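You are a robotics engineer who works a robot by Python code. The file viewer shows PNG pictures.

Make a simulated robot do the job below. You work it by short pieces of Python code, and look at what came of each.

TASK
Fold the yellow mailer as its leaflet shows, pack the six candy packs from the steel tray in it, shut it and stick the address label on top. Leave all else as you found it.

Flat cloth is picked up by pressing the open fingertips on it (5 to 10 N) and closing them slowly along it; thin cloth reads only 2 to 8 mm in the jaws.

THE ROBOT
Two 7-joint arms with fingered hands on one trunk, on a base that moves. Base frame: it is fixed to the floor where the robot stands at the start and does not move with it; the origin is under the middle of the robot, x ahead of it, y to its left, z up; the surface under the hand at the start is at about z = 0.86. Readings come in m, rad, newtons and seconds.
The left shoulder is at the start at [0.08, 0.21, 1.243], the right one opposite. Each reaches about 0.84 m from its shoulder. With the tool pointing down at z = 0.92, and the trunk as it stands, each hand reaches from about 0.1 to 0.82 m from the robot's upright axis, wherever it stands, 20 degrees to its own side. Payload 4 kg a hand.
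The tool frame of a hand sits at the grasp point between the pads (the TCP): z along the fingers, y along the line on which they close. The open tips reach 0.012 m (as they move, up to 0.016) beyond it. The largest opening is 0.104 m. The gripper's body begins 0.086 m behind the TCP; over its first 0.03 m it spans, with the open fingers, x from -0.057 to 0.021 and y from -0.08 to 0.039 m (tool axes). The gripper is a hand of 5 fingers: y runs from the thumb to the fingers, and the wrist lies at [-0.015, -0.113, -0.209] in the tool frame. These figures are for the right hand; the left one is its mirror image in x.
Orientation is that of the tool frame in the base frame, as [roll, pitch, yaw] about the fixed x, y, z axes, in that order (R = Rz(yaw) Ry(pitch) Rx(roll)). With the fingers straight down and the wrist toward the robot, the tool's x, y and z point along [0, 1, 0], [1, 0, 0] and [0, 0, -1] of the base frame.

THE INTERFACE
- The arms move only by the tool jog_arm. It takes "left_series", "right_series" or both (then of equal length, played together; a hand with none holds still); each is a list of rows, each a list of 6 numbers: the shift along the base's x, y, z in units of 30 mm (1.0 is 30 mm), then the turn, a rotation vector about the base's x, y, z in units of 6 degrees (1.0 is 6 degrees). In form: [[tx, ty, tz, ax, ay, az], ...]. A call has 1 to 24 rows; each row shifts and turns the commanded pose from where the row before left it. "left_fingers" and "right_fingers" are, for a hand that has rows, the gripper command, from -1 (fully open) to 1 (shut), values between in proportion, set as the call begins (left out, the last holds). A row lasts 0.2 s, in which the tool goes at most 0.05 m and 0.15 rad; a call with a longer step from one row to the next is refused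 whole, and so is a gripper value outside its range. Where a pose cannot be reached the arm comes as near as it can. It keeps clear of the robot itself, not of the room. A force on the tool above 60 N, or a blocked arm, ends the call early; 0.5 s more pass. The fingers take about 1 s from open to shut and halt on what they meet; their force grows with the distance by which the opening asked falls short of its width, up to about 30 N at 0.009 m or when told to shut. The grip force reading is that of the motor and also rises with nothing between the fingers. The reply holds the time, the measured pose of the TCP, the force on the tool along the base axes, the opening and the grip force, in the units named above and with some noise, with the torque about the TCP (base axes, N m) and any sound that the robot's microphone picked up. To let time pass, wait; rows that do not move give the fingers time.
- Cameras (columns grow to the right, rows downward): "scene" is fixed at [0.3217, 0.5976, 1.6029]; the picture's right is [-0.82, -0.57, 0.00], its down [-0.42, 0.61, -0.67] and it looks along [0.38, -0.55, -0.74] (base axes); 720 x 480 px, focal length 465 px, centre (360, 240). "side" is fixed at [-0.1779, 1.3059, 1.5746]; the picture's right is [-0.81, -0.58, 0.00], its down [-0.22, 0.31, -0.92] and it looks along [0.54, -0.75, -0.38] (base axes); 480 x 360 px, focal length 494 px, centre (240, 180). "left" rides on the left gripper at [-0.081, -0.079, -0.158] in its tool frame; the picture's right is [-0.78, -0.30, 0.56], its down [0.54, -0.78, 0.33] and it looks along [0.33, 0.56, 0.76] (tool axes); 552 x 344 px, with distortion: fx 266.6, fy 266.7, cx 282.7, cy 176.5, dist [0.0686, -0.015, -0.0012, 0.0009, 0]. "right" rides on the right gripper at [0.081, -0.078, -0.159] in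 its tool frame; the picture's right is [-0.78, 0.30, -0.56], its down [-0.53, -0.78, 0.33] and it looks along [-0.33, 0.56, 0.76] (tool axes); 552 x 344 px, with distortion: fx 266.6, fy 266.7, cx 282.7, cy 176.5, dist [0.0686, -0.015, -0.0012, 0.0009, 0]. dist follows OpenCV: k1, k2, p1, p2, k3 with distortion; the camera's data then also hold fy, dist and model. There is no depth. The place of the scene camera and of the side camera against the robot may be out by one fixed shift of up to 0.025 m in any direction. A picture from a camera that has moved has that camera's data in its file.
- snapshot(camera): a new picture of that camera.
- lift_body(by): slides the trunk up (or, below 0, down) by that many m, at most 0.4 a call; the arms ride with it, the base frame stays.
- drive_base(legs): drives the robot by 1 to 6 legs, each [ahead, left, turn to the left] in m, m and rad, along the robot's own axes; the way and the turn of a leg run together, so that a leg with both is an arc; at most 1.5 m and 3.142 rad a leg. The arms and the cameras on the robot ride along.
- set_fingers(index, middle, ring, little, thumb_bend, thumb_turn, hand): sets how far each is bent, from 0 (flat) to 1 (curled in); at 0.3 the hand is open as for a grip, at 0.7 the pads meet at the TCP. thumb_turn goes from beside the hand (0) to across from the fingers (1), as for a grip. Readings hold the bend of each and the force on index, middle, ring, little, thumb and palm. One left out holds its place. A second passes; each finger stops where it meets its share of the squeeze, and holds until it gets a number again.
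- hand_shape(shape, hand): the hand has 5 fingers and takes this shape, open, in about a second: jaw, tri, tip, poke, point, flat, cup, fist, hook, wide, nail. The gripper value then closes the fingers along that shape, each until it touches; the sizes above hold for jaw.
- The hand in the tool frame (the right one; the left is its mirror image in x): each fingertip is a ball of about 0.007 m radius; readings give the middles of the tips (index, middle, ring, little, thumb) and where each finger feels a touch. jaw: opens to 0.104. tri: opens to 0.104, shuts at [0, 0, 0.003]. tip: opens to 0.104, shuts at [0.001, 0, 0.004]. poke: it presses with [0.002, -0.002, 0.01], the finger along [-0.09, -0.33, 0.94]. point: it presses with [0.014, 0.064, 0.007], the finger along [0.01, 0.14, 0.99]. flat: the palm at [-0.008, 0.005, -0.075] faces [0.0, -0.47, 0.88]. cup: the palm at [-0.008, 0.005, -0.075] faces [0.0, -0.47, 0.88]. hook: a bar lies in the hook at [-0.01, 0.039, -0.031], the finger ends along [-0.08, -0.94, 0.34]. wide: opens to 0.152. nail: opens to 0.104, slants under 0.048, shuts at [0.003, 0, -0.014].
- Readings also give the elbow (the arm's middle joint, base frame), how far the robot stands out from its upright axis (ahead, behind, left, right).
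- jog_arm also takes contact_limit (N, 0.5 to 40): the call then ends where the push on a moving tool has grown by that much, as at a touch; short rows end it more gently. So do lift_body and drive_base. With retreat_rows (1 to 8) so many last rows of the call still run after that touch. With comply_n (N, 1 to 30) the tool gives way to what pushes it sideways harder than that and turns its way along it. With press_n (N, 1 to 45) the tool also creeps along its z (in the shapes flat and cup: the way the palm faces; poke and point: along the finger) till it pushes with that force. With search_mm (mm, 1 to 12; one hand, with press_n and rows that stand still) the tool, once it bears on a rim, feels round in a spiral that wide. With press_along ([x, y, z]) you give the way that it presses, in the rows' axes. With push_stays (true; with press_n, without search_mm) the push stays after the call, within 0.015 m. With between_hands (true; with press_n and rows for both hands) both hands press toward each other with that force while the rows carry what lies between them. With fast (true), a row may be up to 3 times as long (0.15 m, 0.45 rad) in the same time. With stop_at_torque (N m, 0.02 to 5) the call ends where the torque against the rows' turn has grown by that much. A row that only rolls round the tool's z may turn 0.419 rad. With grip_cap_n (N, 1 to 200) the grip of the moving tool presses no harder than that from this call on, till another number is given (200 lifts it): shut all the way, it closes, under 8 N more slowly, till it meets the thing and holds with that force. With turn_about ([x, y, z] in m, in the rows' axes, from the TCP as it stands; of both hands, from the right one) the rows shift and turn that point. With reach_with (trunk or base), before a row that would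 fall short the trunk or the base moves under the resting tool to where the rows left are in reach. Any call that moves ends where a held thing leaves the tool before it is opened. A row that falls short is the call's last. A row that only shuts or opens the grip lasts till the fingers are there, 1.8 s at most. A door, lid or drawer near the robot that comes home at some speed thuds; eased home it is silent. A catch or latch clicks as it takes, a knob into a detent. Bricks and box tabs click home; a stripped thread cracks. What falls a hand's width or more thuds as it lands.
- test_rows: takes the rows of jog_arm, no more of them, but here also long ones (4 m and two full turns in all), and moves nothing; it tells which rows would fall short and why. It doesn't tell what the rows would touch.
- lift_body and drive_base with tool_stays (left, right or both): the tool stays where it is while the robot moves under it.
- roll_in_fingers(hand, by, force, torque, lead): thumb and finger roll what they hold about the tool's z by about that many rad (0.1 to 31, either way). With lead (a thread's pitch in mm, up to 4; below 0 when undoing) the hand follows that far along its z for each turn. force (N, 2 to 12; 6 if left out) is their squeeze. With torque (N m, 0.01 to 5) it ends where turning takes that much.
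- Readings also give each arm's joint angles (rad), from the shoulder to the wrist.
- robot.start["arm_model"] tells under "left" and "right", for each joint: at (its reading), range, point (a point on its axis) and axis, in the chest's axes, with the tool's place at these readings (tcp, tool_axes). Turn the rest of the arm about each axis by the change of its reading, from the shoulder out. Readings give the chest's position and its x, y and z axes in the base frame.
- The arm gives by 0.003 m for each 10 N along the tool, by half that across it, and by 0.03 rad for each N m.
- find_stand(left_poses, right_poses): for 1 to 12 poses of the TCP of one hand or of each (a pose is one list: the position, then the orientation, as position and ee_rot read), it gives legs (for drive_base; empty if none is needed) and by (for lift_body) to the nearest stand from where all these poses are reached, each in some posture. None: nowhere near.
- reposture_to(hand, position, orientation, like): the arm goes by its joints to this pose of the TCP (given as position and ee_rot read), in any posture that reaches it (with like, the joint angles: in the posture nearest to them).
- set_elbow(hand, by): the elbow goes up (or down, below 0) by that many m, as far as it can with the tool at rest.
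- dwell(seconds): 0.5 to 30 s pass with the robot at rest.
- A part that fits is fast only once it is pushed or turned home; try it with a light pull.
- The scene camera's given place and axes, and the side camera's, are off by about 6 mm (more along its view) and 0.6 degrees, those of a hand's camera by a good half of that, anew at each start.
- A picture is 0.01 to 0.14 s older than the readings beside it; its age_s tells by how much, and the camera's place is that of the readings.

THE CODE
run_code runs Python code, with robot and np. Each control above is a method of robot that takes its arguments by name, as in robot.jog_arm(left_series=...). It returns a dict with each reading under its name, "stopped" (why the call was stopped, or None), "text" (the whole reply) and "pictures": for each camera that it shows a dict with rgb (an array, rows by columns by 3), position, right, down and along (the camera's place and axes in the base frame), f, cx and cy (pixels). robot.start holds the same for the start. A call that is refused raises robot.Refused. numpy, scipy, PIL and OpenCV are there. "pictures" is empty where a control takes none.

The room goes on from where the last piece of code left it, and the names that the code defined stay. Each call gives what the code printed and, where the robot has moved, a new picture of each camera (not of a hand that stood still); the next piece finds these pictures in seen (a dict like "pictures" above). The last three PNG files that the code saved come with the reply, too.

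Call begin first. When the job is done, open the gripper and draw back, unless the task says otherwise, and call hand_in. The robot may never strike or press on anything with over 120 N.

Request:
begin()

```text
The code runs in /workdir/runs/start0.
t: 0.0
left_position: [0.5336, 0.1593, 1.1022]
left_ee_rot: [-3.14, 0.0, 1.572]
left_ft_force: [-0.2, 0.0, -0.1]
left_moment: [-0.02, 0.0, -0.01]
left_gripper_width: 0.1036
left_grasp_force: 0.0
left_shape: jaw
left_bend: [0.3, 0.3, 0.3, 0.3, 0.3, 0.97]
left_finger forces: [0.1, 0.0, 0.1, 0.0, 0.1, 0.0]
left_fingertips: [[-0.006, 0.0586, 0.0029], [0.0111, 0.0589, 0.0042], [0.0281, 0.0597, -0.0001], [0.0431, 0.0573, -0.0192], [0.0008, -0.0587, 0.0019]]
left_joint angles: [-0.164, 0.885, 0.079, 1.784, -0.131, -2.016, -0.002]
left_elbow: [0.2962, 0.1751, 1.0379]
right_position: [0.4909, -0.1813, 1.1147]
right_ee_rot: [-3.141, 0.0, 1.572]
right_ft_force: [-0.6, 0.1, -0.1]
right_moment: [-0.01, -0.02, 0.0]
right_gripper_width: 0.1033
right_grasp_force: 0.0
right_shape: jaw
right_bend: [0.3, 0.3, 0.3, 0.3, 0.3, 0.97]
right_finger forces: [0.0, 0.0, 0.1, 0.0, 0.1, 0.0]
right_fingertips: [[0.0063, 0.0581, 0.0031], [-0.0112, 0.0586, 0.004], [-0.0279, 0.0584, -0.0004], [-0.0434, 0.0577, -0.0199], [0.0003, -0.0587, 0.002]]
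right_joint angles: [0.541, 1.056, -0.705, 1.943, 0.616, -2.016, 0.588]
right_elbow: [0.2928, -0.352, 1.0837]
trunk travel left (down, up): [-0.618, 0.222]
robot x, y, heading: [0.0016, -0.0032, -0.001]
stands out: [0.61, 0.27, 0.284, 0.423]
chest position: [0.0023, -0.0012, 1.2423]
chest axes: [[1.0, 0.0, -0.0029], [0.0, 1.0, 0.0004], [0.0029, -0.0004, 1.0]]
at 0 s; pictures: scene, right, left, side
```

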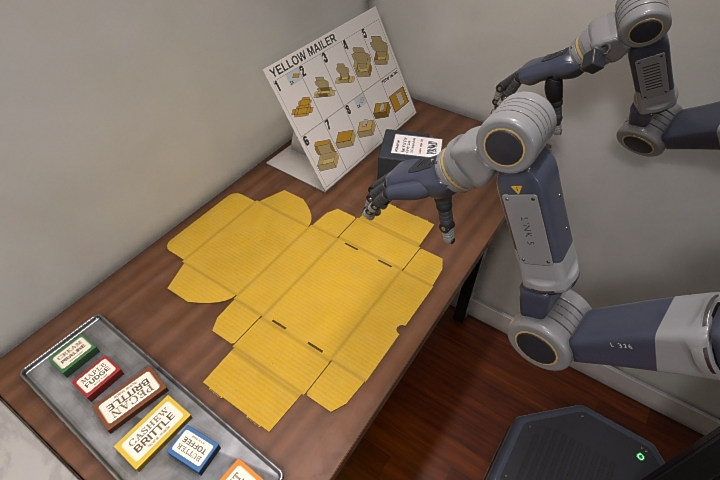

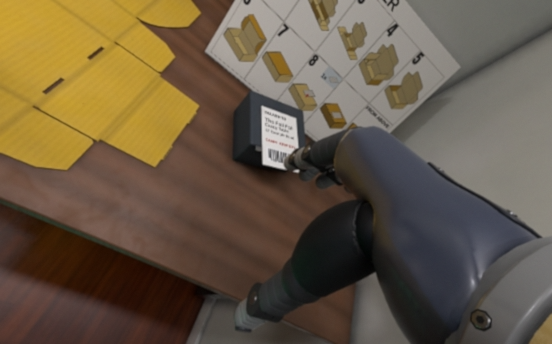

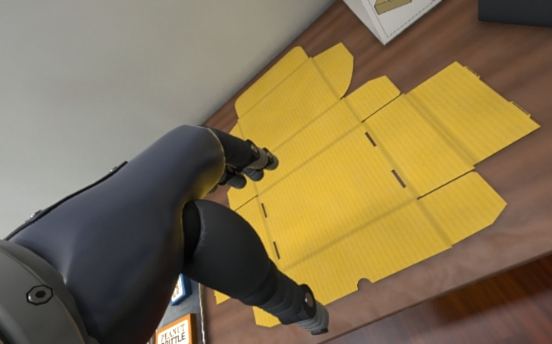

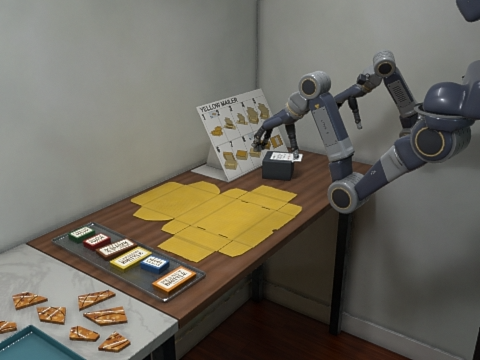

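```python
from PIL import Image
import cv2, json, time
P=robot.start['pictures']
for k,v in P.items():
    print(k,{a:(np.round(b,4).tolist() if a!='rgb' and not isinstance(b,str) else (b if isinstance(b,str) else b.shape)) for a,b in v.items()})
def crop(p,box,s,name):
    im=Image.fromarray(np.asarray(p['rgb'],dtype=np.uint8)).crop(box)
    im=im.resize((int(im.width*s),int(im.height*s)),Image.BICUBIC); im.save(name)
crop(P['scene'],(250,0,450,200),5,'a.png')
crop(P['right'],(190,0,470,180),4,'b.png')
crop(P['scene'],(140,170,460,440),4,'c.png')
print(robot.start.keys())
print(robot.start['arm_model'])
```

```text
scene {'position': [0.3217, 0.5976, 1.6029], 'right': [-0.8237, -0.567, 0.0], 'down': [-0.4208, 0.6113, -0.6703], 'along': [0.3801, -0.5521, -0.7421], 'f': 464.8, 'cx': 360.0, 'cy': 240.0, 'age_s': 0.114, 'rgb': (480, 720, 3)}
right {'position': [0.4121, -0.0983, 1.2732], 'right': [0.2957, -0.777, 0.5558], 'down': [-0.7775, -0.5337, -0.3325], 'along': [0.555, -0.3338, -0.762], 'f': 266.6, 'cx': 282.7, 'cy': 176.5, 'fy': 266.7, 'dist': [0.0686, -0.015, -0.0012, 0.0009, 0.0], 'model': 'radial', 'age_s': 0.056, 'rgb': (344, 552, 3)}
left {'position': [0.4547, 0.0794, 1.2614], 'right': [-0.2976, -0.7755, -0.5567], 'down': [-0.7755, 0.5364, -0.3328], 'along': [0.5568, 0.3327, -0.7611], 'f': 266.6, 'cx': 282.7, 'cy': 176.5, 'fy': 266.7, 'dist': [0.0686, -0.015, -0.0012, 0.0009, 0.0], 'model': 'radial', 'age_s': 0.05, 'rgb': (344, 552, 3)}
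side {'position': [-0.1779, 1.3059, 1.5746], 'right': [-0.8124, -0.5831, 0.0], 'down': [-0.2218, 0.3091, -0.9248], 'along': [0.5393, -0.7513, -0.3804], 'f': 494.5, 'cx': 240.0, 'cy': 180.0, 'age_s': 0.06, 'rgb': (360, 480, 3)}
dict_keys(['stopped', 'text', 't', 'left_position', 'left_ee_rot', 'left_ft_force', 'left_moment', 'left_gripper_width', 'left_grasp_force', 'left_shape', 'left_bend', 'left_finger forces', 'left_fingertips', 'left_joint angles', 'left_elbow', 'right_position', 'right_ee_rot', 'right_ft_force', 'right_moment', 'right_gripper_width', 'right_grasp_force', 'right_shape', 'right_bend', 'right_finger forces', 'right_fingertips', 'right_joint angles', 'right_elbow', 'trunk travel left (down, up)', 'robot x, y, heading', 'stands out', 'chest position', 'chest axes', 'pictures', 'arm_model'])
{'left': {'at': [-0.16441, 0.88506, 0.07802, 1.78303, -0.1302, -2.01551, -0.00105], 'range': [[-1.8675, 1.8675], [-1.15192, 2.16421], [-2.56563, 2.56563], [0.03491, 2.56563], [-2.86234, 2.86234], [-2.00713, 2.00713], [-3.00197, 3.00197]], 'point': [[0.0762, 0.2106, 0.0702], [0.0764, 0.2105, 0.0002], [0.1453, 0.1991, -0.0566], [0.2934, 0.173, -0.2045], [0.3197, 0.1757, -0.1101], [0.4131, 0.176, 0.0712], [0.4555, 0.1759, 0.0155]], 'axis': [[-0.0029, 0.0004, 1.0], [-0.1637, -0.9865, -0.0001], [-0.7653, 0.1269, 0.631], [-0.1146, -0.9916, 0.0605], [-0.4579, -0.0013, -0.889], [0.0008, -1.0, 0.0011], [-0.6055, 0.0004, 0.7958]], 'slides': [False, False, False, False, False, False, False], 'tcp': [0.5275, 0.1609, -0.1374], 'tool_axes': [[0.0001, 1.0, -0.0004], [1.0, -0.0001, 0.0047], [0.0047, -0.0004, -1.0]]}, 'right': {'at': [0.54088, 1.05558, -0.70546, 1.94273, 0.61558, -2.01568, 0.58783], 'range': [[-1.8675, 1.8675], [-1.15192, 2.16421], [-2.56563, 2.56563], [0.03491, 2.56563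], [-2.86234, 2.86234], [-2.00713, 2.00713], [-3.00197, 3.00197]], 'point': [[0.0762, -0.2094, 0.0704], [0.0764, -0.2095, 0.0004], [0.1437, -0.2498, -0.0437], [0.2876, -0.3512, -0.16], [0.3013, -0.2974, -0.0792], [0.3701, -0.1952, 0.0834], [0.4124, -0.1952, 0.0277]], 'axis': [[0.0029, -0.0004, -1.0], [-0.5149, -0.8572, -0.0011], [0.7474, -0.4483, -0.4904], [-0.1199, -0.8169, 0.5642], [0.3372, 0.501, 0.797], [0.4414, -0.832, 0.3362], [0.6055, -0.0004, -0.7959]], 'slides': [False, False, False, False, False, False, False], 'tcp': [0.4845, -0.1803, -0.1253], 'tool_axes': [[0.0, 1.0, -0.0005], [1.0, 0.0, 0.0046], [0.0046, -0.0005, -1.0]]}}
at 0 s; pictures: a.png, b.png, c.png
```

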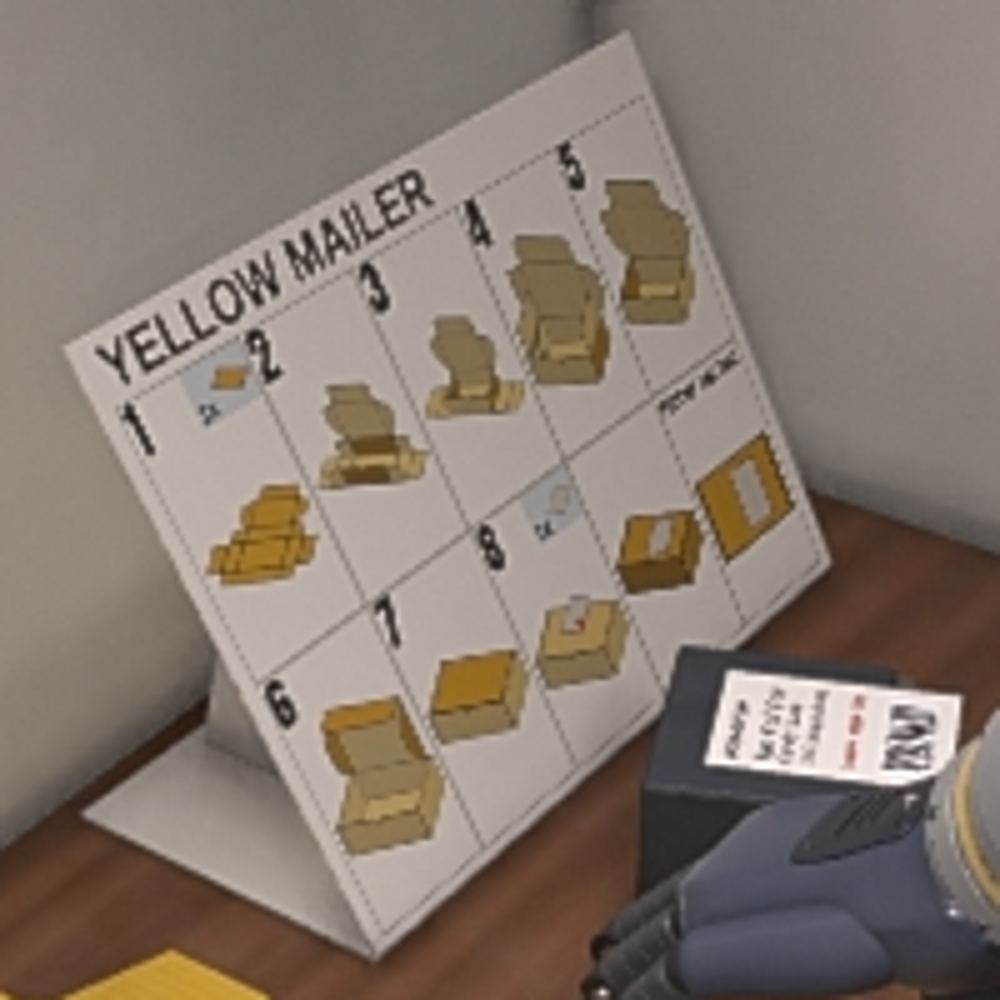

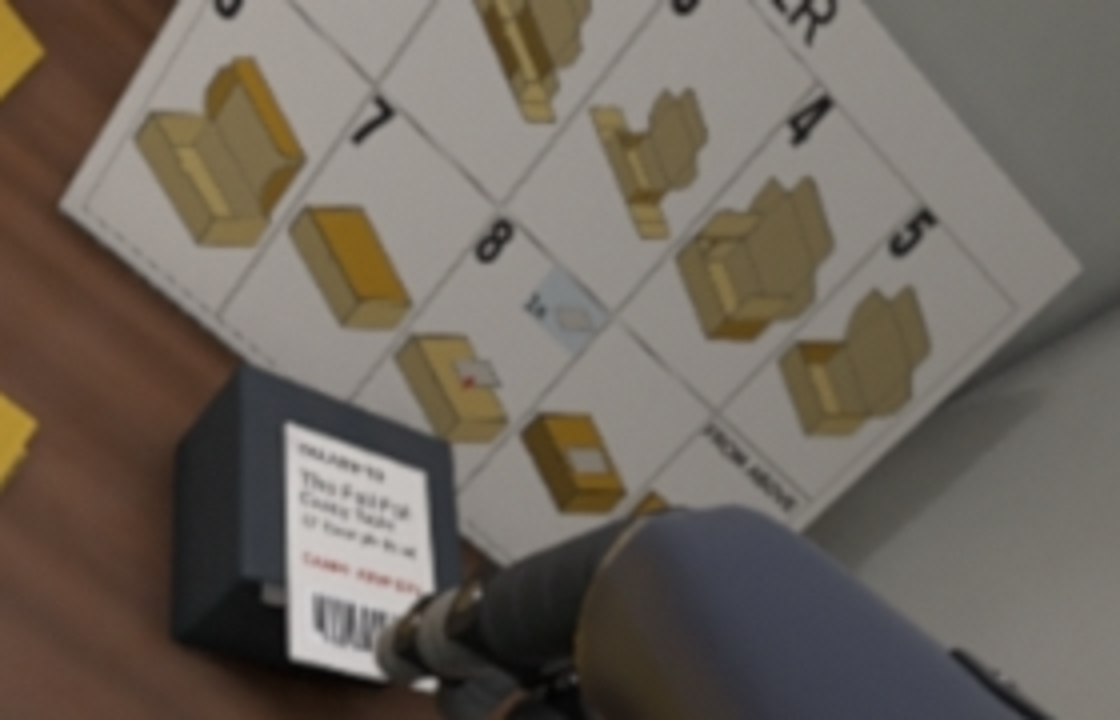

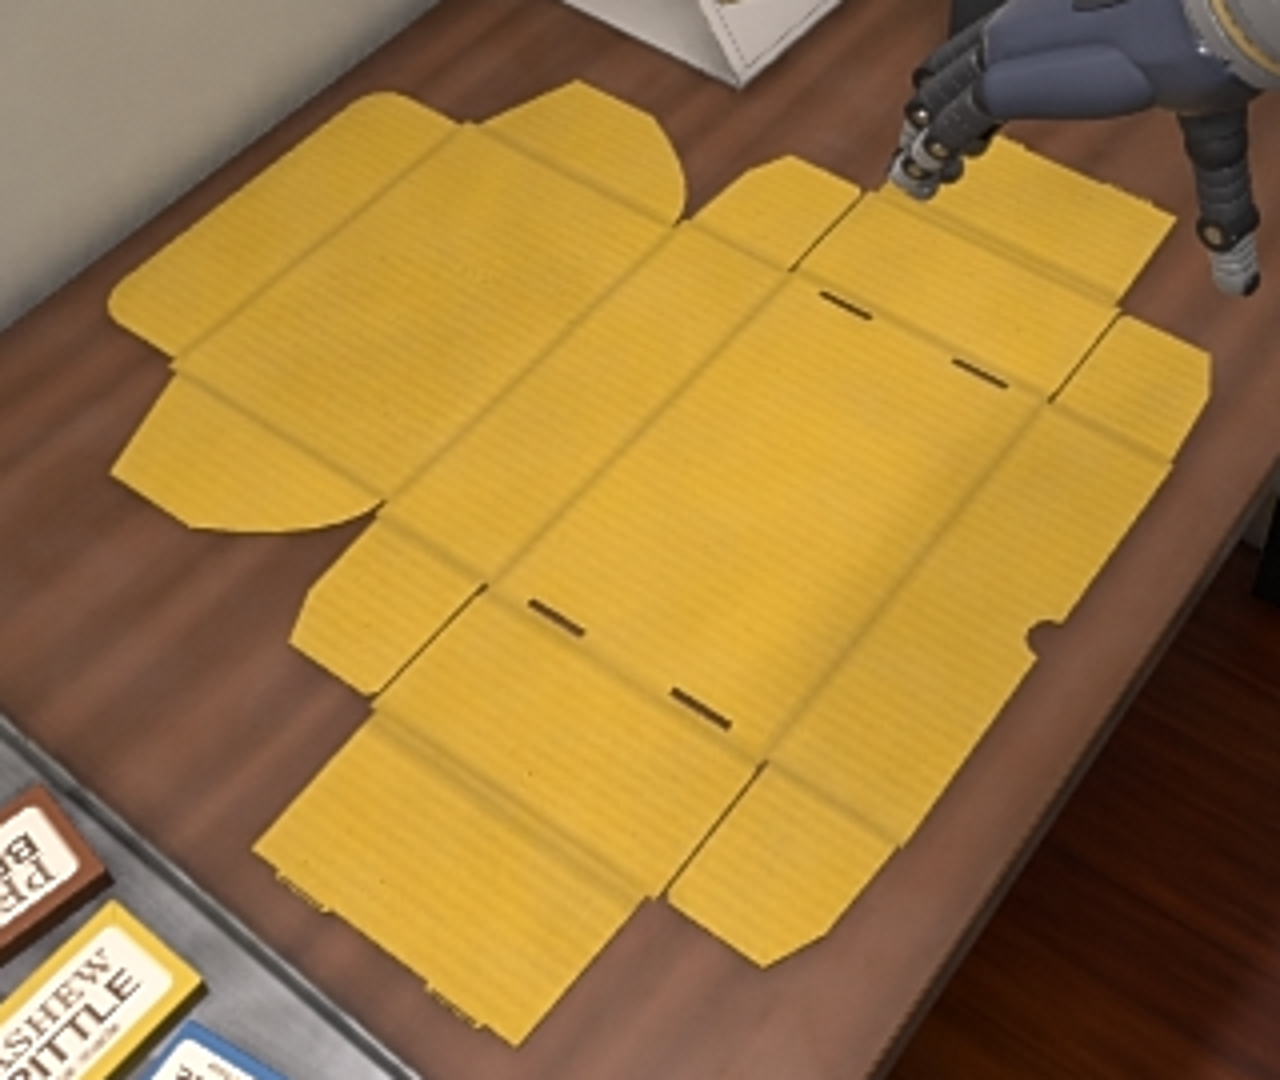

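```python
from scipy.spatial.transform import Rotation as Rot
from PIL import ImageDraw
def camR(p): return np.array([p['right'],p['down'],p['along']],float)
def proj(p,X):
    X=np.atleast_2d(np.asarray(X,float)); c=(X-np.array(p['position']))@camR(p).T
    x=c[:,0]/c[:,2]; y=c[:,1]/c[:,2]
    if 'dist' in p:
        k1,k2,p1,p2,k3=p['dist']; r2=x*x+y*y; r2c=np.minimum(r2,3)
        rad=1+k1*r2c+k2*r2c**2+k3*r2c**3
        x,y=x*rad+2*p1*x*y+p2*(r2+2*x*x), y*rad+p1*(r2+2*y*y)+2*p2*x*y
    u=p['f']*x+p['cx']; v=p.get('fy',p['f'])*y+p['cy']
    u[c[:,2]<=0.005]=-1e4
    return np.stack([u,v],1)
def ray(p,uv):
    u,v=uv
    if 'dist' in p:
        K=np.array([[p['f'],0,p['cx']],[0,p['fy'],p['cy']],[0,0,1]])
        x,y=cv2.undistortPoints(np.array([[[u,v]]],float),K,np.array(p['dist']))[0,0]
    else: x=(u-p['cx'])/p['f']; y=(v-p['cy'])/p['f']
    d=camR(p).T@np.array([x,y,1.]); return np.array(p['position'],float),d/np.linalg.norm(d)
def onz(p,uv,z):
    o,d=ray(p,uv); return o+d*(z-o[2])/d[2]
def tri(*obs):
    A=np.zeros((3,3));b=np.zeros(3);rs=[]
    for p,uv in obs:
        o,d=ray(p,uv); M=np.eye(3)-np.outer(d,d); A+=M;b+=M@o; rs.append((o,M))
    X=np.linalg.solve(A,b); return X,[round(float(np.linalg.norm(M@(X-o))),4) for o,M in rs]
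def ortho(p,z,xr,yr,res=0.0007,name=None,grid=0.05):
    xs=np.arange(xr[1],xr[0],-res); ys=np.arange(yr[1],yr[0],-res)
    Y,X=np.meshgrid(ys,xs); pts=np.stack([X.ravel(),Y.ravel(),np.full(X.size,z)],1)
    uv=proj(p,pts).astype(np.float32)
    im=cv2.remap(np.asarray(p['rgb'],np.uint8),uv[:,0].reshape(X.shape),uv[:,1].reshape(X.shape),cv2.INTER_CUBIC)
    I=Image.fromarray(im); d=ImageDraw.Draw(I,'RGBA')
    if grid:
        for x in np.arange(np.ceil(xr[0]/grid)*grid,xr[1],grid):
            r=(xr[1]-x)/res; d.line([(0,r),(I.width,r)],fill=(0,255,255,70)); d.text((2,r-11),f'{x:.2f}',fill=(0,255,255,255))
        for y in np.arange(np.ceil(yr[0]/grid)*grid,yr[1],grid):
            c=(yr[1]-y)/res; d.line([(c,0),(c,I.height)],fill=(0,255,255,70)); d.text((c+2,2),f'{y:.2f}',fill=(0,255,255,255))
    if name: I.save(name)
    return I
ortho(P['scene'],0.86,(0.35,1.05),(-0.4,0.8),0.0008,'a.png')
ortho(P['left'],0.86,(0.35,1.05),(-0.4,0.8),0.0008,'b.png')
ortho(P['right'],0.86,(0.35,1.05),(-0.4,0.8),0.0008,'c.png')
```

```text
at 0 s; pictures: a.png, b.png, c.png
```

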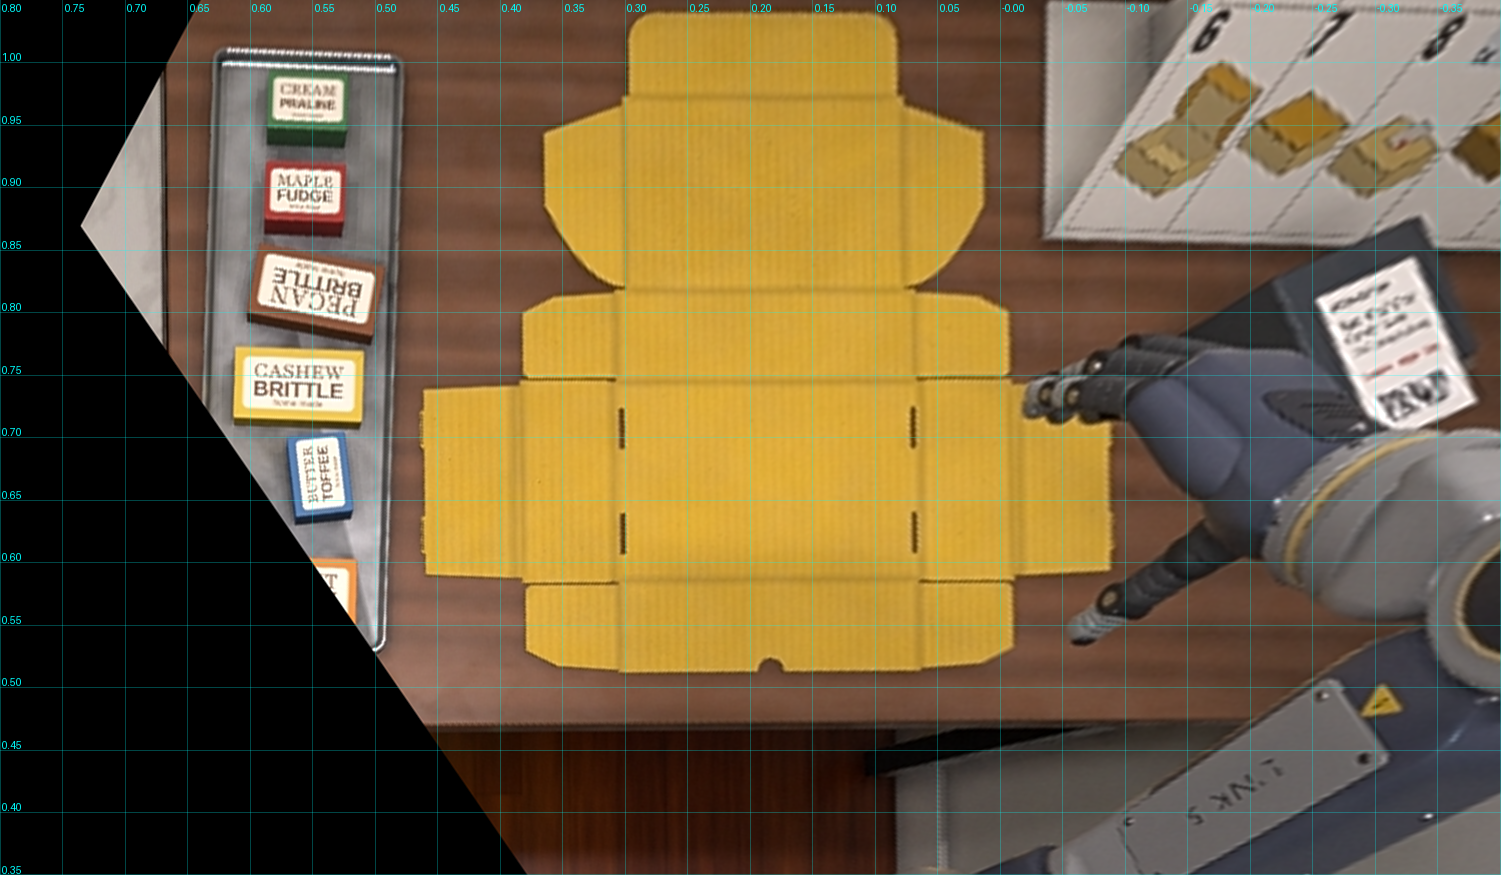

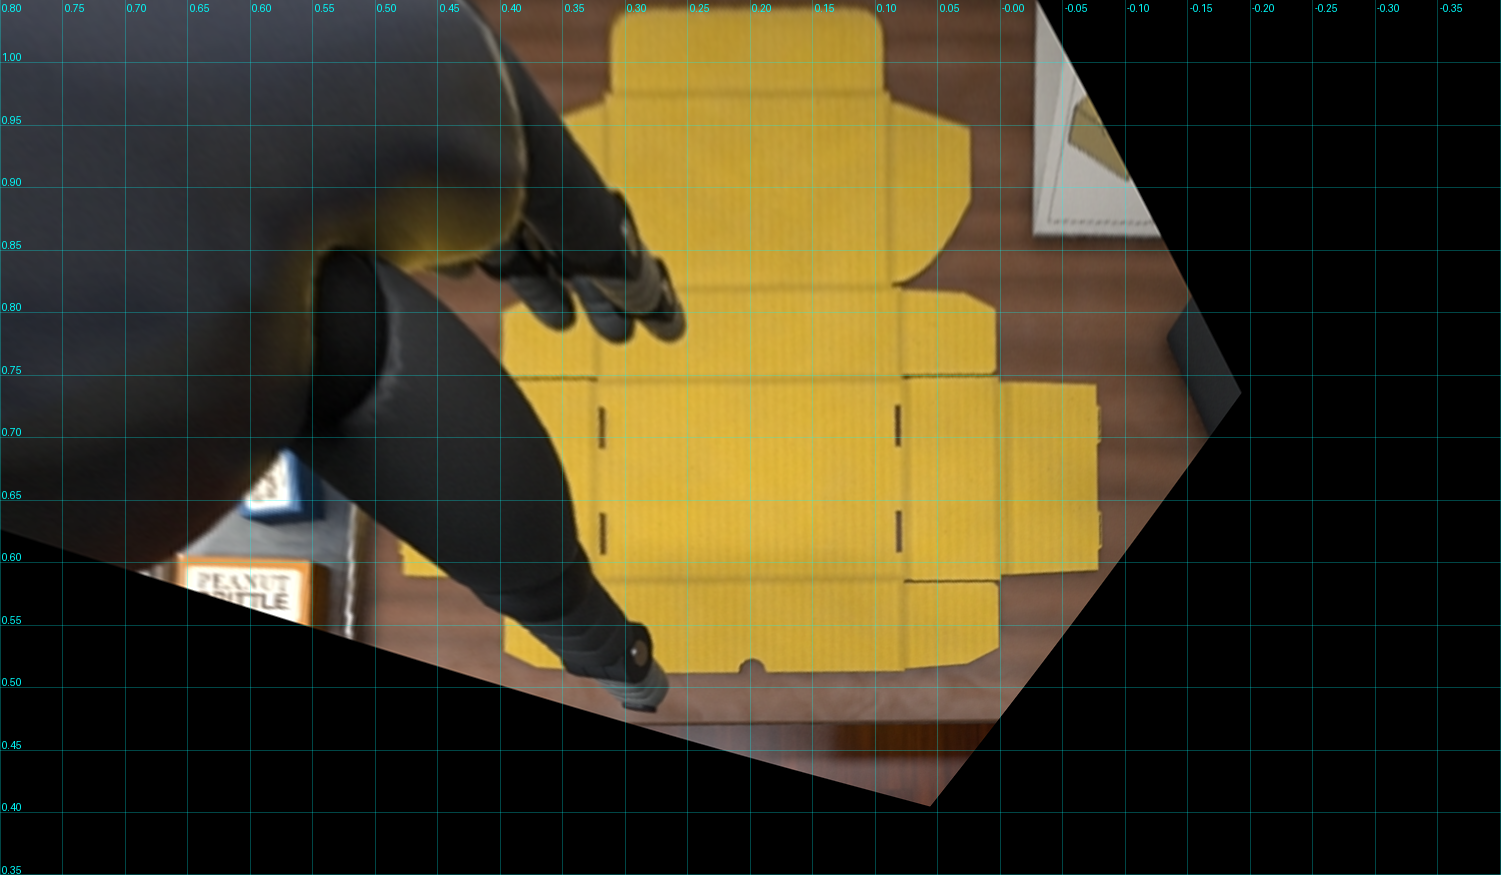

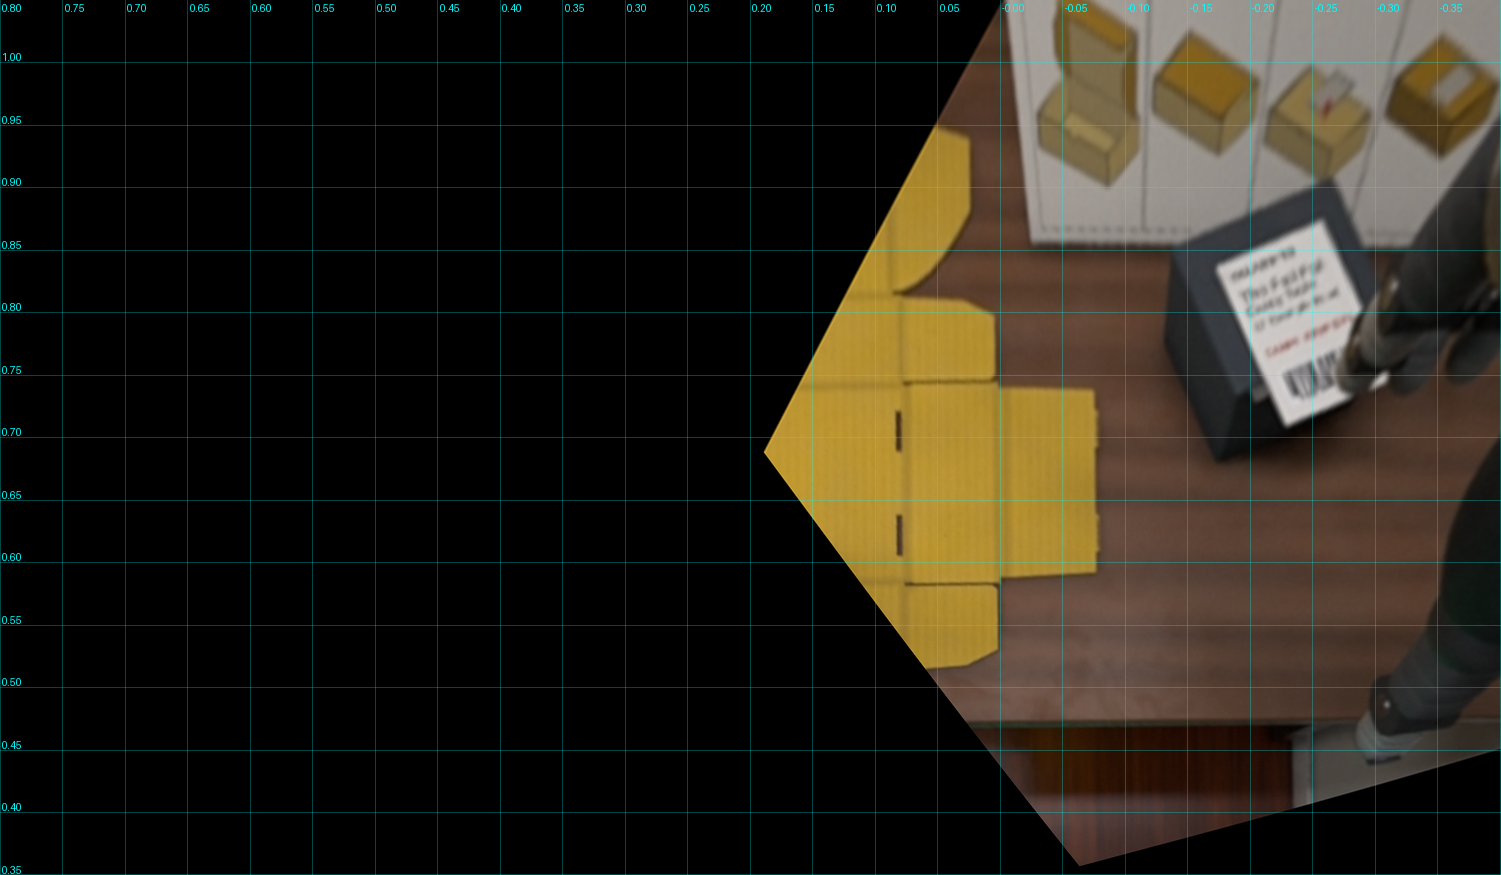

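```python
print(tri((P['scene'],(263,69)),(P['side'],(196,106))))
print(tri((P['scene'],(376,6)),(P['side'],(260,88))))
print(onz(P['scene'],(325,192),0.86),onz(P['scene'],(416,113),0.86))
print(tri((P['scene'],(376,6)),(P['right'],(460,67))))
print(tri((P['scene'],(416,113)),(P['right'],(370,153))))
S=dict(robot.start)
def upd(r):
    global S
    for k,v in r.items():
        if k!='pictures': S[k]=v
    return r
def pos(h): return np.array(S[h+'_position'],float)
def ori(h): return Rot.from_euler('xyz',S[h+'_ee_rot'])
def eul(R): return R.as_euler('xyz').tolist()
def Rax(x=None,y=None,z=None):
    n=lambda v: np.array(v,float)/np.linalg.norm(v)
    if z is not None:
        z=n(z)
        if y is not None: x=n(np.cross(y,z)); y=np.cross(z,x)
        else: y=n(np.cross(z,x)); x=np.cross(y,z)
    else:
        y=n(y); z=n(np.cross(x,y)); x=np.cross(y,z)
    return Rot.from_matrix(np.stack([x,y,z],1))
RD=Rax(y=[1,0,0],z=[0,0,-1])
def rz(a): return Rot.from_euler('z',a,degrees=True)
def ry(a): return Rot.from_euler('y',a,degrees=True)
def rx(a): return Rot.from_euler('x',a,degrees=True)
def nrows(p0,R0,p1,R1,step,astep):
    return max(1,int(np.ceil(max(np.linalg.norm(p1-p0)/step,(R1*R0.inv()).magnitude()/astep)-1e-9)))
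def seg(p0,R0,p1,R1,n):
    return [np.r_[(p1-p0)/n/0.03,(R1*R0.inv()).as_rotvec()/n/np.radians(6)].tolist()]*n
def brief(r,hs=('left','right')):
    print('t',r.get('t'),'stopped:',r.get('stopped'))
    for h in hs:
        print(' ',h,np.round(S[h+'_position'],4).tolist(),np.round(np.degrees(S[h+'_ee_rot']),1).tolist(),'F',S[h+'_ft_force'],'w',S[h+'_gripper_width'],'ff',S[h+'_finger forces'])
    for l in r['text'].split('\n'):
        if any(w in l.lower() for w in ['sound','short','click','thud','touch','heard','note']): print('   >>',l)
print(robot.snapshot(camera='scene')['text'])
```

```text
(array([ 0.96089361, -0.00415567,  1.15038259]), [0.0049, 0.0049])
(array([ 0.95263067, -0.39965876,  1.14626622]), [0.0069, 0.0069])
[ 0.85781304 -0.03451312  0.86      ] [ 0.84780615 -0.44898885  0.86      ]
(array([ 0.98533313, -0.43722583,  1.12517356]), [0.0014, 0.0014])
(array([ 0.82866952, -0.4054492 ,  0.92285186]), [0.0277, 0.0277])
taken
at 0 s; pictures: none, as the robot has not moved
```

```python
CAMT={'right':(np.array([0.081,-0.078,-0.159]),None),'left':(np.array([-0.081,-0.079,-0.158]),None)}
for h in CAMT:
    Rt=Rot.from_euler('xyz',robot.start[h+'_ee_rot']).as_matrix()
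    CAMT[h]=(Rt.T@(np.array(P[h]['position'])-robot.start[h+'_position']), camR(P[h])@Rt)
def build(wps,step=0.03,astep=0.12,start=None):
    # wps: list of dict hand->(p,R); returns rows per hand
    hs=sorted({h for w in wps for h in w})
    cur={h:((pos(h),ori(h)) if not start or h not in start else start[h]) for h in hs}
    rows={h:[] for h in hs}
    for w in wps:
        tg={}
        for h in hs:
            p,R=w.get(h,(None,None))
            tg[h]=(cur[h][0] if p is None else np.array(p,float), cur[h][1] if R is None else R)
        n=max(nrows(*cur[h],*tg[h],step,astep) for h in hs)
        for h in hs: rows[h]+=seg(*cur[h],*tg[h],n)
        cur=tg
    return rows
LAST=None
def run(rows,quiet=False,**kw):
    global LAST
    n=len(next(iter(rows.values())))
    for i in range(0,n,24):
        a={h+'_series':rows[h][i:i+24] for h in rows}
        r=upd(robot.jog_arm(**a,**kw)); LAST=r
        if r['stopped']: break
    if not quiet or r['stopped']: brief(r,tuple(rows))
    return r
def go(h,p=None,R=None,step=0.03,astep=0.12,**kw):
    return run(build([{h:(p,R)}],step,astep),**kw)
def test(wps):
    rows=build(wps,10,3)
    print(robot.test_rows(**{h+'_series':rows[h] for h in rows})['text'])
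def campose(h,cpos,along,right):
    a=np.array(along,float);a/=np.linalg.norm(a); r=np.array(right,float); r-=a*(r@a); r/=np.linalg.norm(r); d=np.cross(a,r)
    Rc=np.array([r,d,a]); Rt=Rot.from_matrix(Rc.T@CAMT[h][1])
    return np.array(cpos)-Rt.apply(CAMT[h][0]),Rt
p,R=campose('right',(0.60,-0.24,1.13),(0.85,0,-0.55),(0.1,-0.85,0.45))
print(p,np.degrees(eul(R)),R.as_matrix().round(2), 'wrist',p+R.apply([-0.015,-0.113,-0.209]),'thumb',p+R.apply([0,-0.06,0]),'idx',p+R.apply([0,0.06,0]))
test([{'right':(p,R)}])
```

```text
[ 0.74399434 -0.25592854  0.998727  ] [155.81393172 -16.54022741 102.90974993] [[-0.21  0.92  0.34]
 [ 0.93  0.09  0.34]
 [ 0.28  0.39 -0.87]] wrist [ 0.57245018 -0.35216302  1.13284085] thumb [ 0.68908112 -0.26133547  0.97516213] idx [ 0.79890756 -0.25052162  1.02229187]
every row is in reach
right fingertips at the last pose, as now bent (base frame): [[0.796, -0.244, 1.021], [0.8, -0.259, 1.016], [0.803, -0.276, 1.014], [0.798, -0.297, 1.026], [0.689, -0.26, 0.974]]
at 0 s; pictures: scene, side
```

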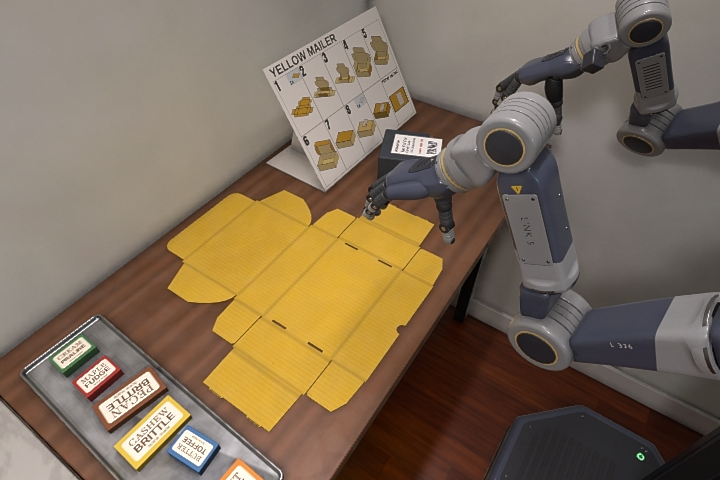

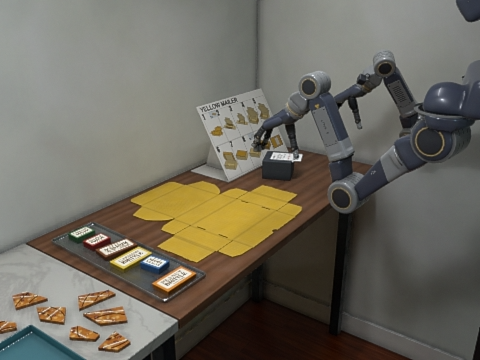

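```python
p,R=campose('right',(0.62,-0.26,1.16),(0.85,0,-0.55),(0.1,-0.85,0.45))
r=go('right',p,R)
print(r['text'])
def rect(p,o,ex,ey,w,h,res,name=None):
    us=np.arange(0,w,res); vs=np.arange(0,h,res); U,V=np.meshgrid(us,vs)
    pts=np.array(o)+U.reshape(-1,1)*np.array(ex)+V.reshape(-1,1)*np.array(ey)
    uv=proj(p,pts).astype(np.float32)
    im=cv2.remap(np.asarray(p['rgb'],np.uint8),uv[:,0].reshape(U.shape),uv[:,1].reshape(U.shape),cv2.INTER_CUBIC)
    if name: Image.fromarray(im).save(name)
    return im
pr=robot.snapshot(camera='right')['pictures']['right']
ey=np.array([0.857-0.975,0,0.86-1.14]);ey/=np.linalg.norm(ey)
rect(pr,(0.985,0.0,1.16),(0,-1,0),ey,0.47,0.34,0.0003,'a.png');
```

```text
t 3.4 stopped: None
  right [0.762, -0.2733, 1.026] [155.8, -16.5, 102.8] F [0.0, -0.3, -0.2] w 0.1036 ff [0.0, 0.1, 0.0, 0.0, 0.0, 0.0]
t: 3.4
left_position: [0.5338, 0.1589, 1.1022]
left_ee_rot: [-3.14, -0.001, 1.572]
left_ft_force: [1.0, 0.0, 0.0]
left_moment: [0.0, -0.01, 0.01]
left_gripper_width: 0.1036
left_grasp_force: 0.1
left_shape: jaw
left_bend: [0.3, 0.3, 0.3, 0.3, 0.3, 0.97]
left_finger forces: [0.1, 0.0, 0.0, 0.0, 0.0, 0.1]
left_fingertips: [[-0.006, 0.0586, 0.0029], [0.0111, 0.0589, 0.0042], [0.0281, 0.0597, -0.0001], [0.0431, 0.0573, -0.0192], [0.0008, -0.0587, 0.0019]]
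left_joint angles: [-0.164, 0.888, 0.077, 1.782, -0.131, -2.019, -0.002]
left_elbow: [0.295, 0.1736, 1.0347]
right_position: [0.762, -0.2733, 1.026]
right_ee_rot: [2.719, -0.288, 1.794]
right_ft_force: [0.0, -0.3, -0.2]
right_moment: [0.01, 0.0, -0.01]
right_gripper_width: 0.1036
right_grasp_force: 0.1
right_shape: jaw
right_bend: [0.3, 0.3, 0.3, 0.3, 0.3, 0.97]
right_finger forces: [0.0, 0.1, 0.0, 0.0, 0.0, 0.0]
right_fingertips: [[0.0063, 0.0581, 0.0031], [-0.0112, 0.0586, 0.004], [-0.0279, 0.0584, -0.0004], [-0.0434, 0.0577, -0.0199], [0.0003, -0.0587, 0.002]]
right_joint angles: [0.496, 1.058, -0.497, 0.812, 1.054, -0.855, -0.363]
right_elbow: [0.2989, -0.3376, 1.0768]
right joints allow a turn about the tool's z of: [1.745, -0.524]
trunk travel left (down, up): [-0.618, 0.222]
robot x, y, heading: [0.0016, -0.0032, -0.001]
stands out: [0.831, 0.27, 0.283, 0.427]
chest position: [0.0049, -0.0003, 1.2425]
chest axes: [[1.0, 0.0, -0.0033], [0.0, 1.0, 0.0007], [0.0033, -0.0007, 1.0]]
at 3 s; pictures: scene, right, side, a.png
```

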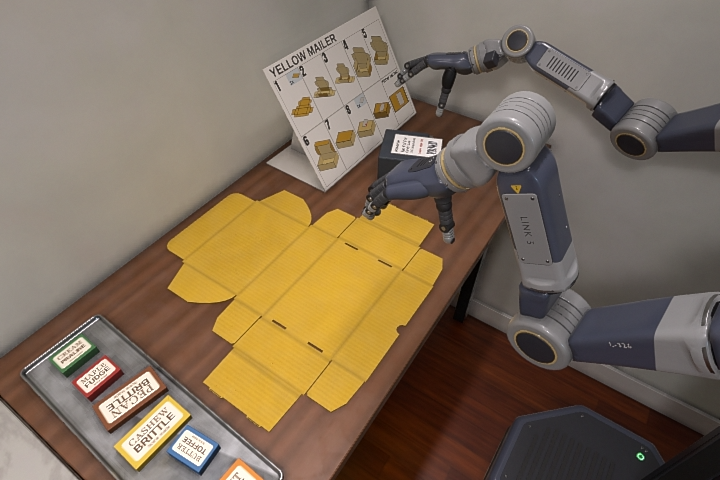

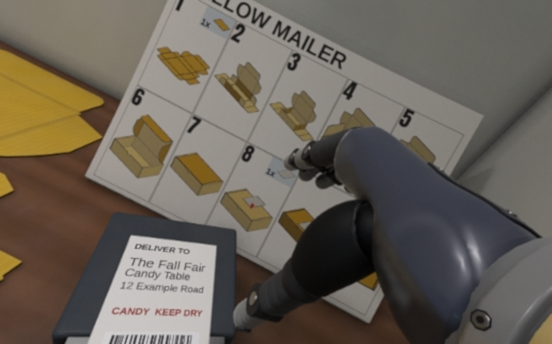

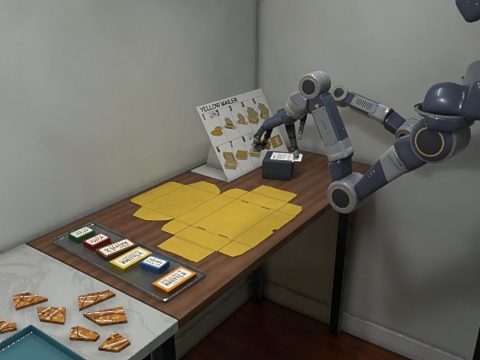

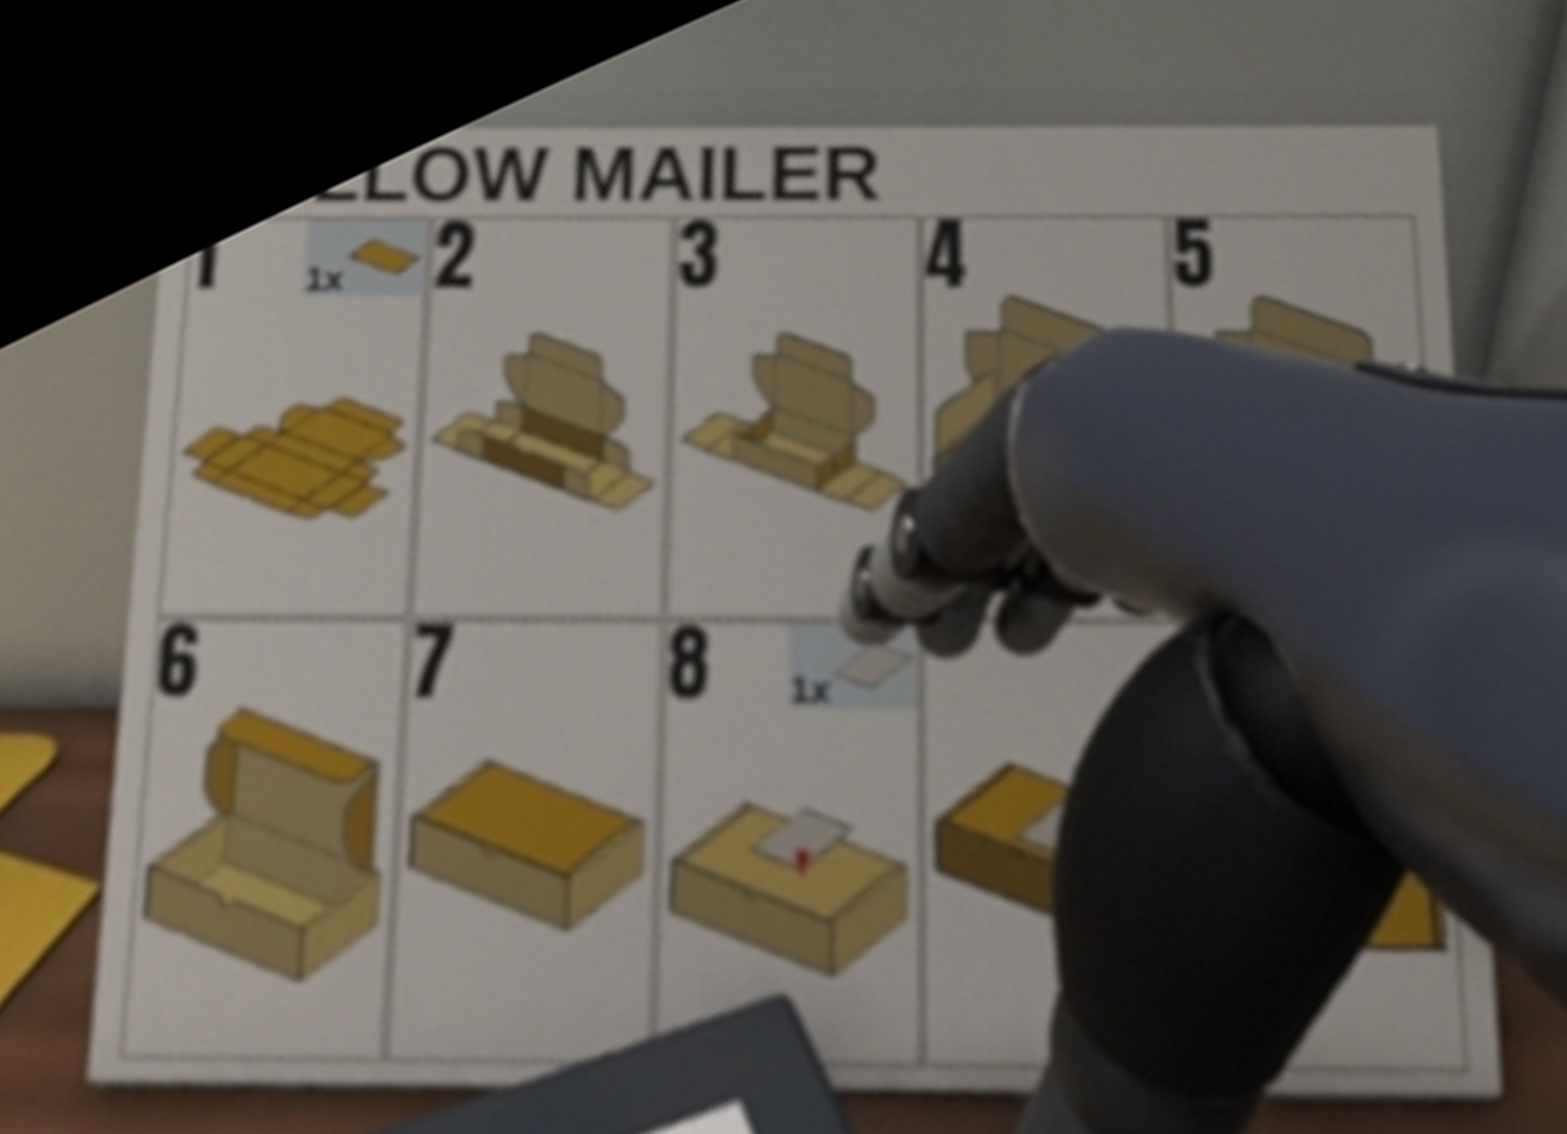

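```python
print(onz(P['scene'],(470,118),0.86),onz(P['scene'],(416,100),0.86),onz(P['scene'],(100,283),0.86),onz(P['scene'],(260,165),0.86))
p,R=campose('right',(0.64,-0.27,1.14),(0.72,-0.5,-0.5),(-0.3,-0.75,0.45))
print(p,'wrist',p+R.apply([-0.015,-0.113,-0.209]),'thumb',p+R.apply([0,-0.06,0]),'idx',p+R.apply([0,0.06,0]),'little',p+R.apply([-0.05,0.06,-0.02]))
rows=build([{'right':(p,R)}],10,3); print(robot.test_rows(right_series=rows['right'])['text'])
```

```text
[ 0.70959545 -0.51346805  0.86      ] [ 0.8822501 -0.5088234  0.86     ] [1.06258667 0.43280051 0.86      ] [ 1.05437608 -0.02203111  0.86      ]
[ 0.75418138 -0.37165913  1.01814466] wrist [ 0.5565046  -0.34935126  1.1489164 ] thumb [ 0.70518405 -0.3489001   0.99204315] idx [ 0.8031787  -0.39441816  1.04424616] little [ 0.77763333 -0.44129349  1.05132691]
every row is in reach
right fingertips at the last pose, as now bent (base frame): [[0.805, -0.39, 1.045], [0.801, -0.406, 1.041], [0.794, -0.422, 1.041], [0.778, -0.436, 1.054], [0.707, -0.351, 0.994]]
at 3 s; pictures: scene, side
```

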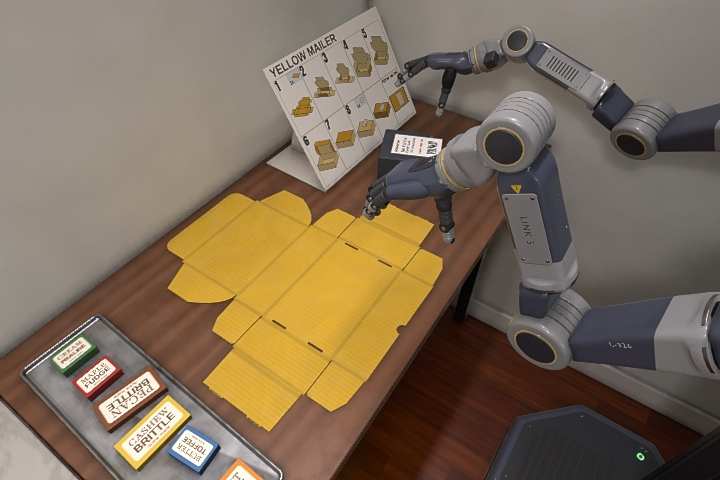

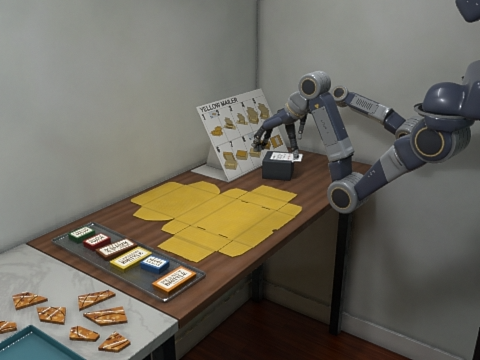

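```python
r=go('right',p,R)
pr=robot.snapshot(camera='right')['pictures']['right']
rect(pr,(0.985,0.0,1.16),(0,-1,0),ey,0.47,0.34,0.0003,'a.png');
```

```text
t 5.1 stopped: None
  right [0.755, -0.3729, 1.0222] [153.6, -12.1, 71.2] F [-0.4, 0.9, -0.4] w 0.1036 ff [0.0, 0.0, 0.0, 0.0, 0.1, 0.0]
at 5 s; pictures: scene, right, side, a.png
```

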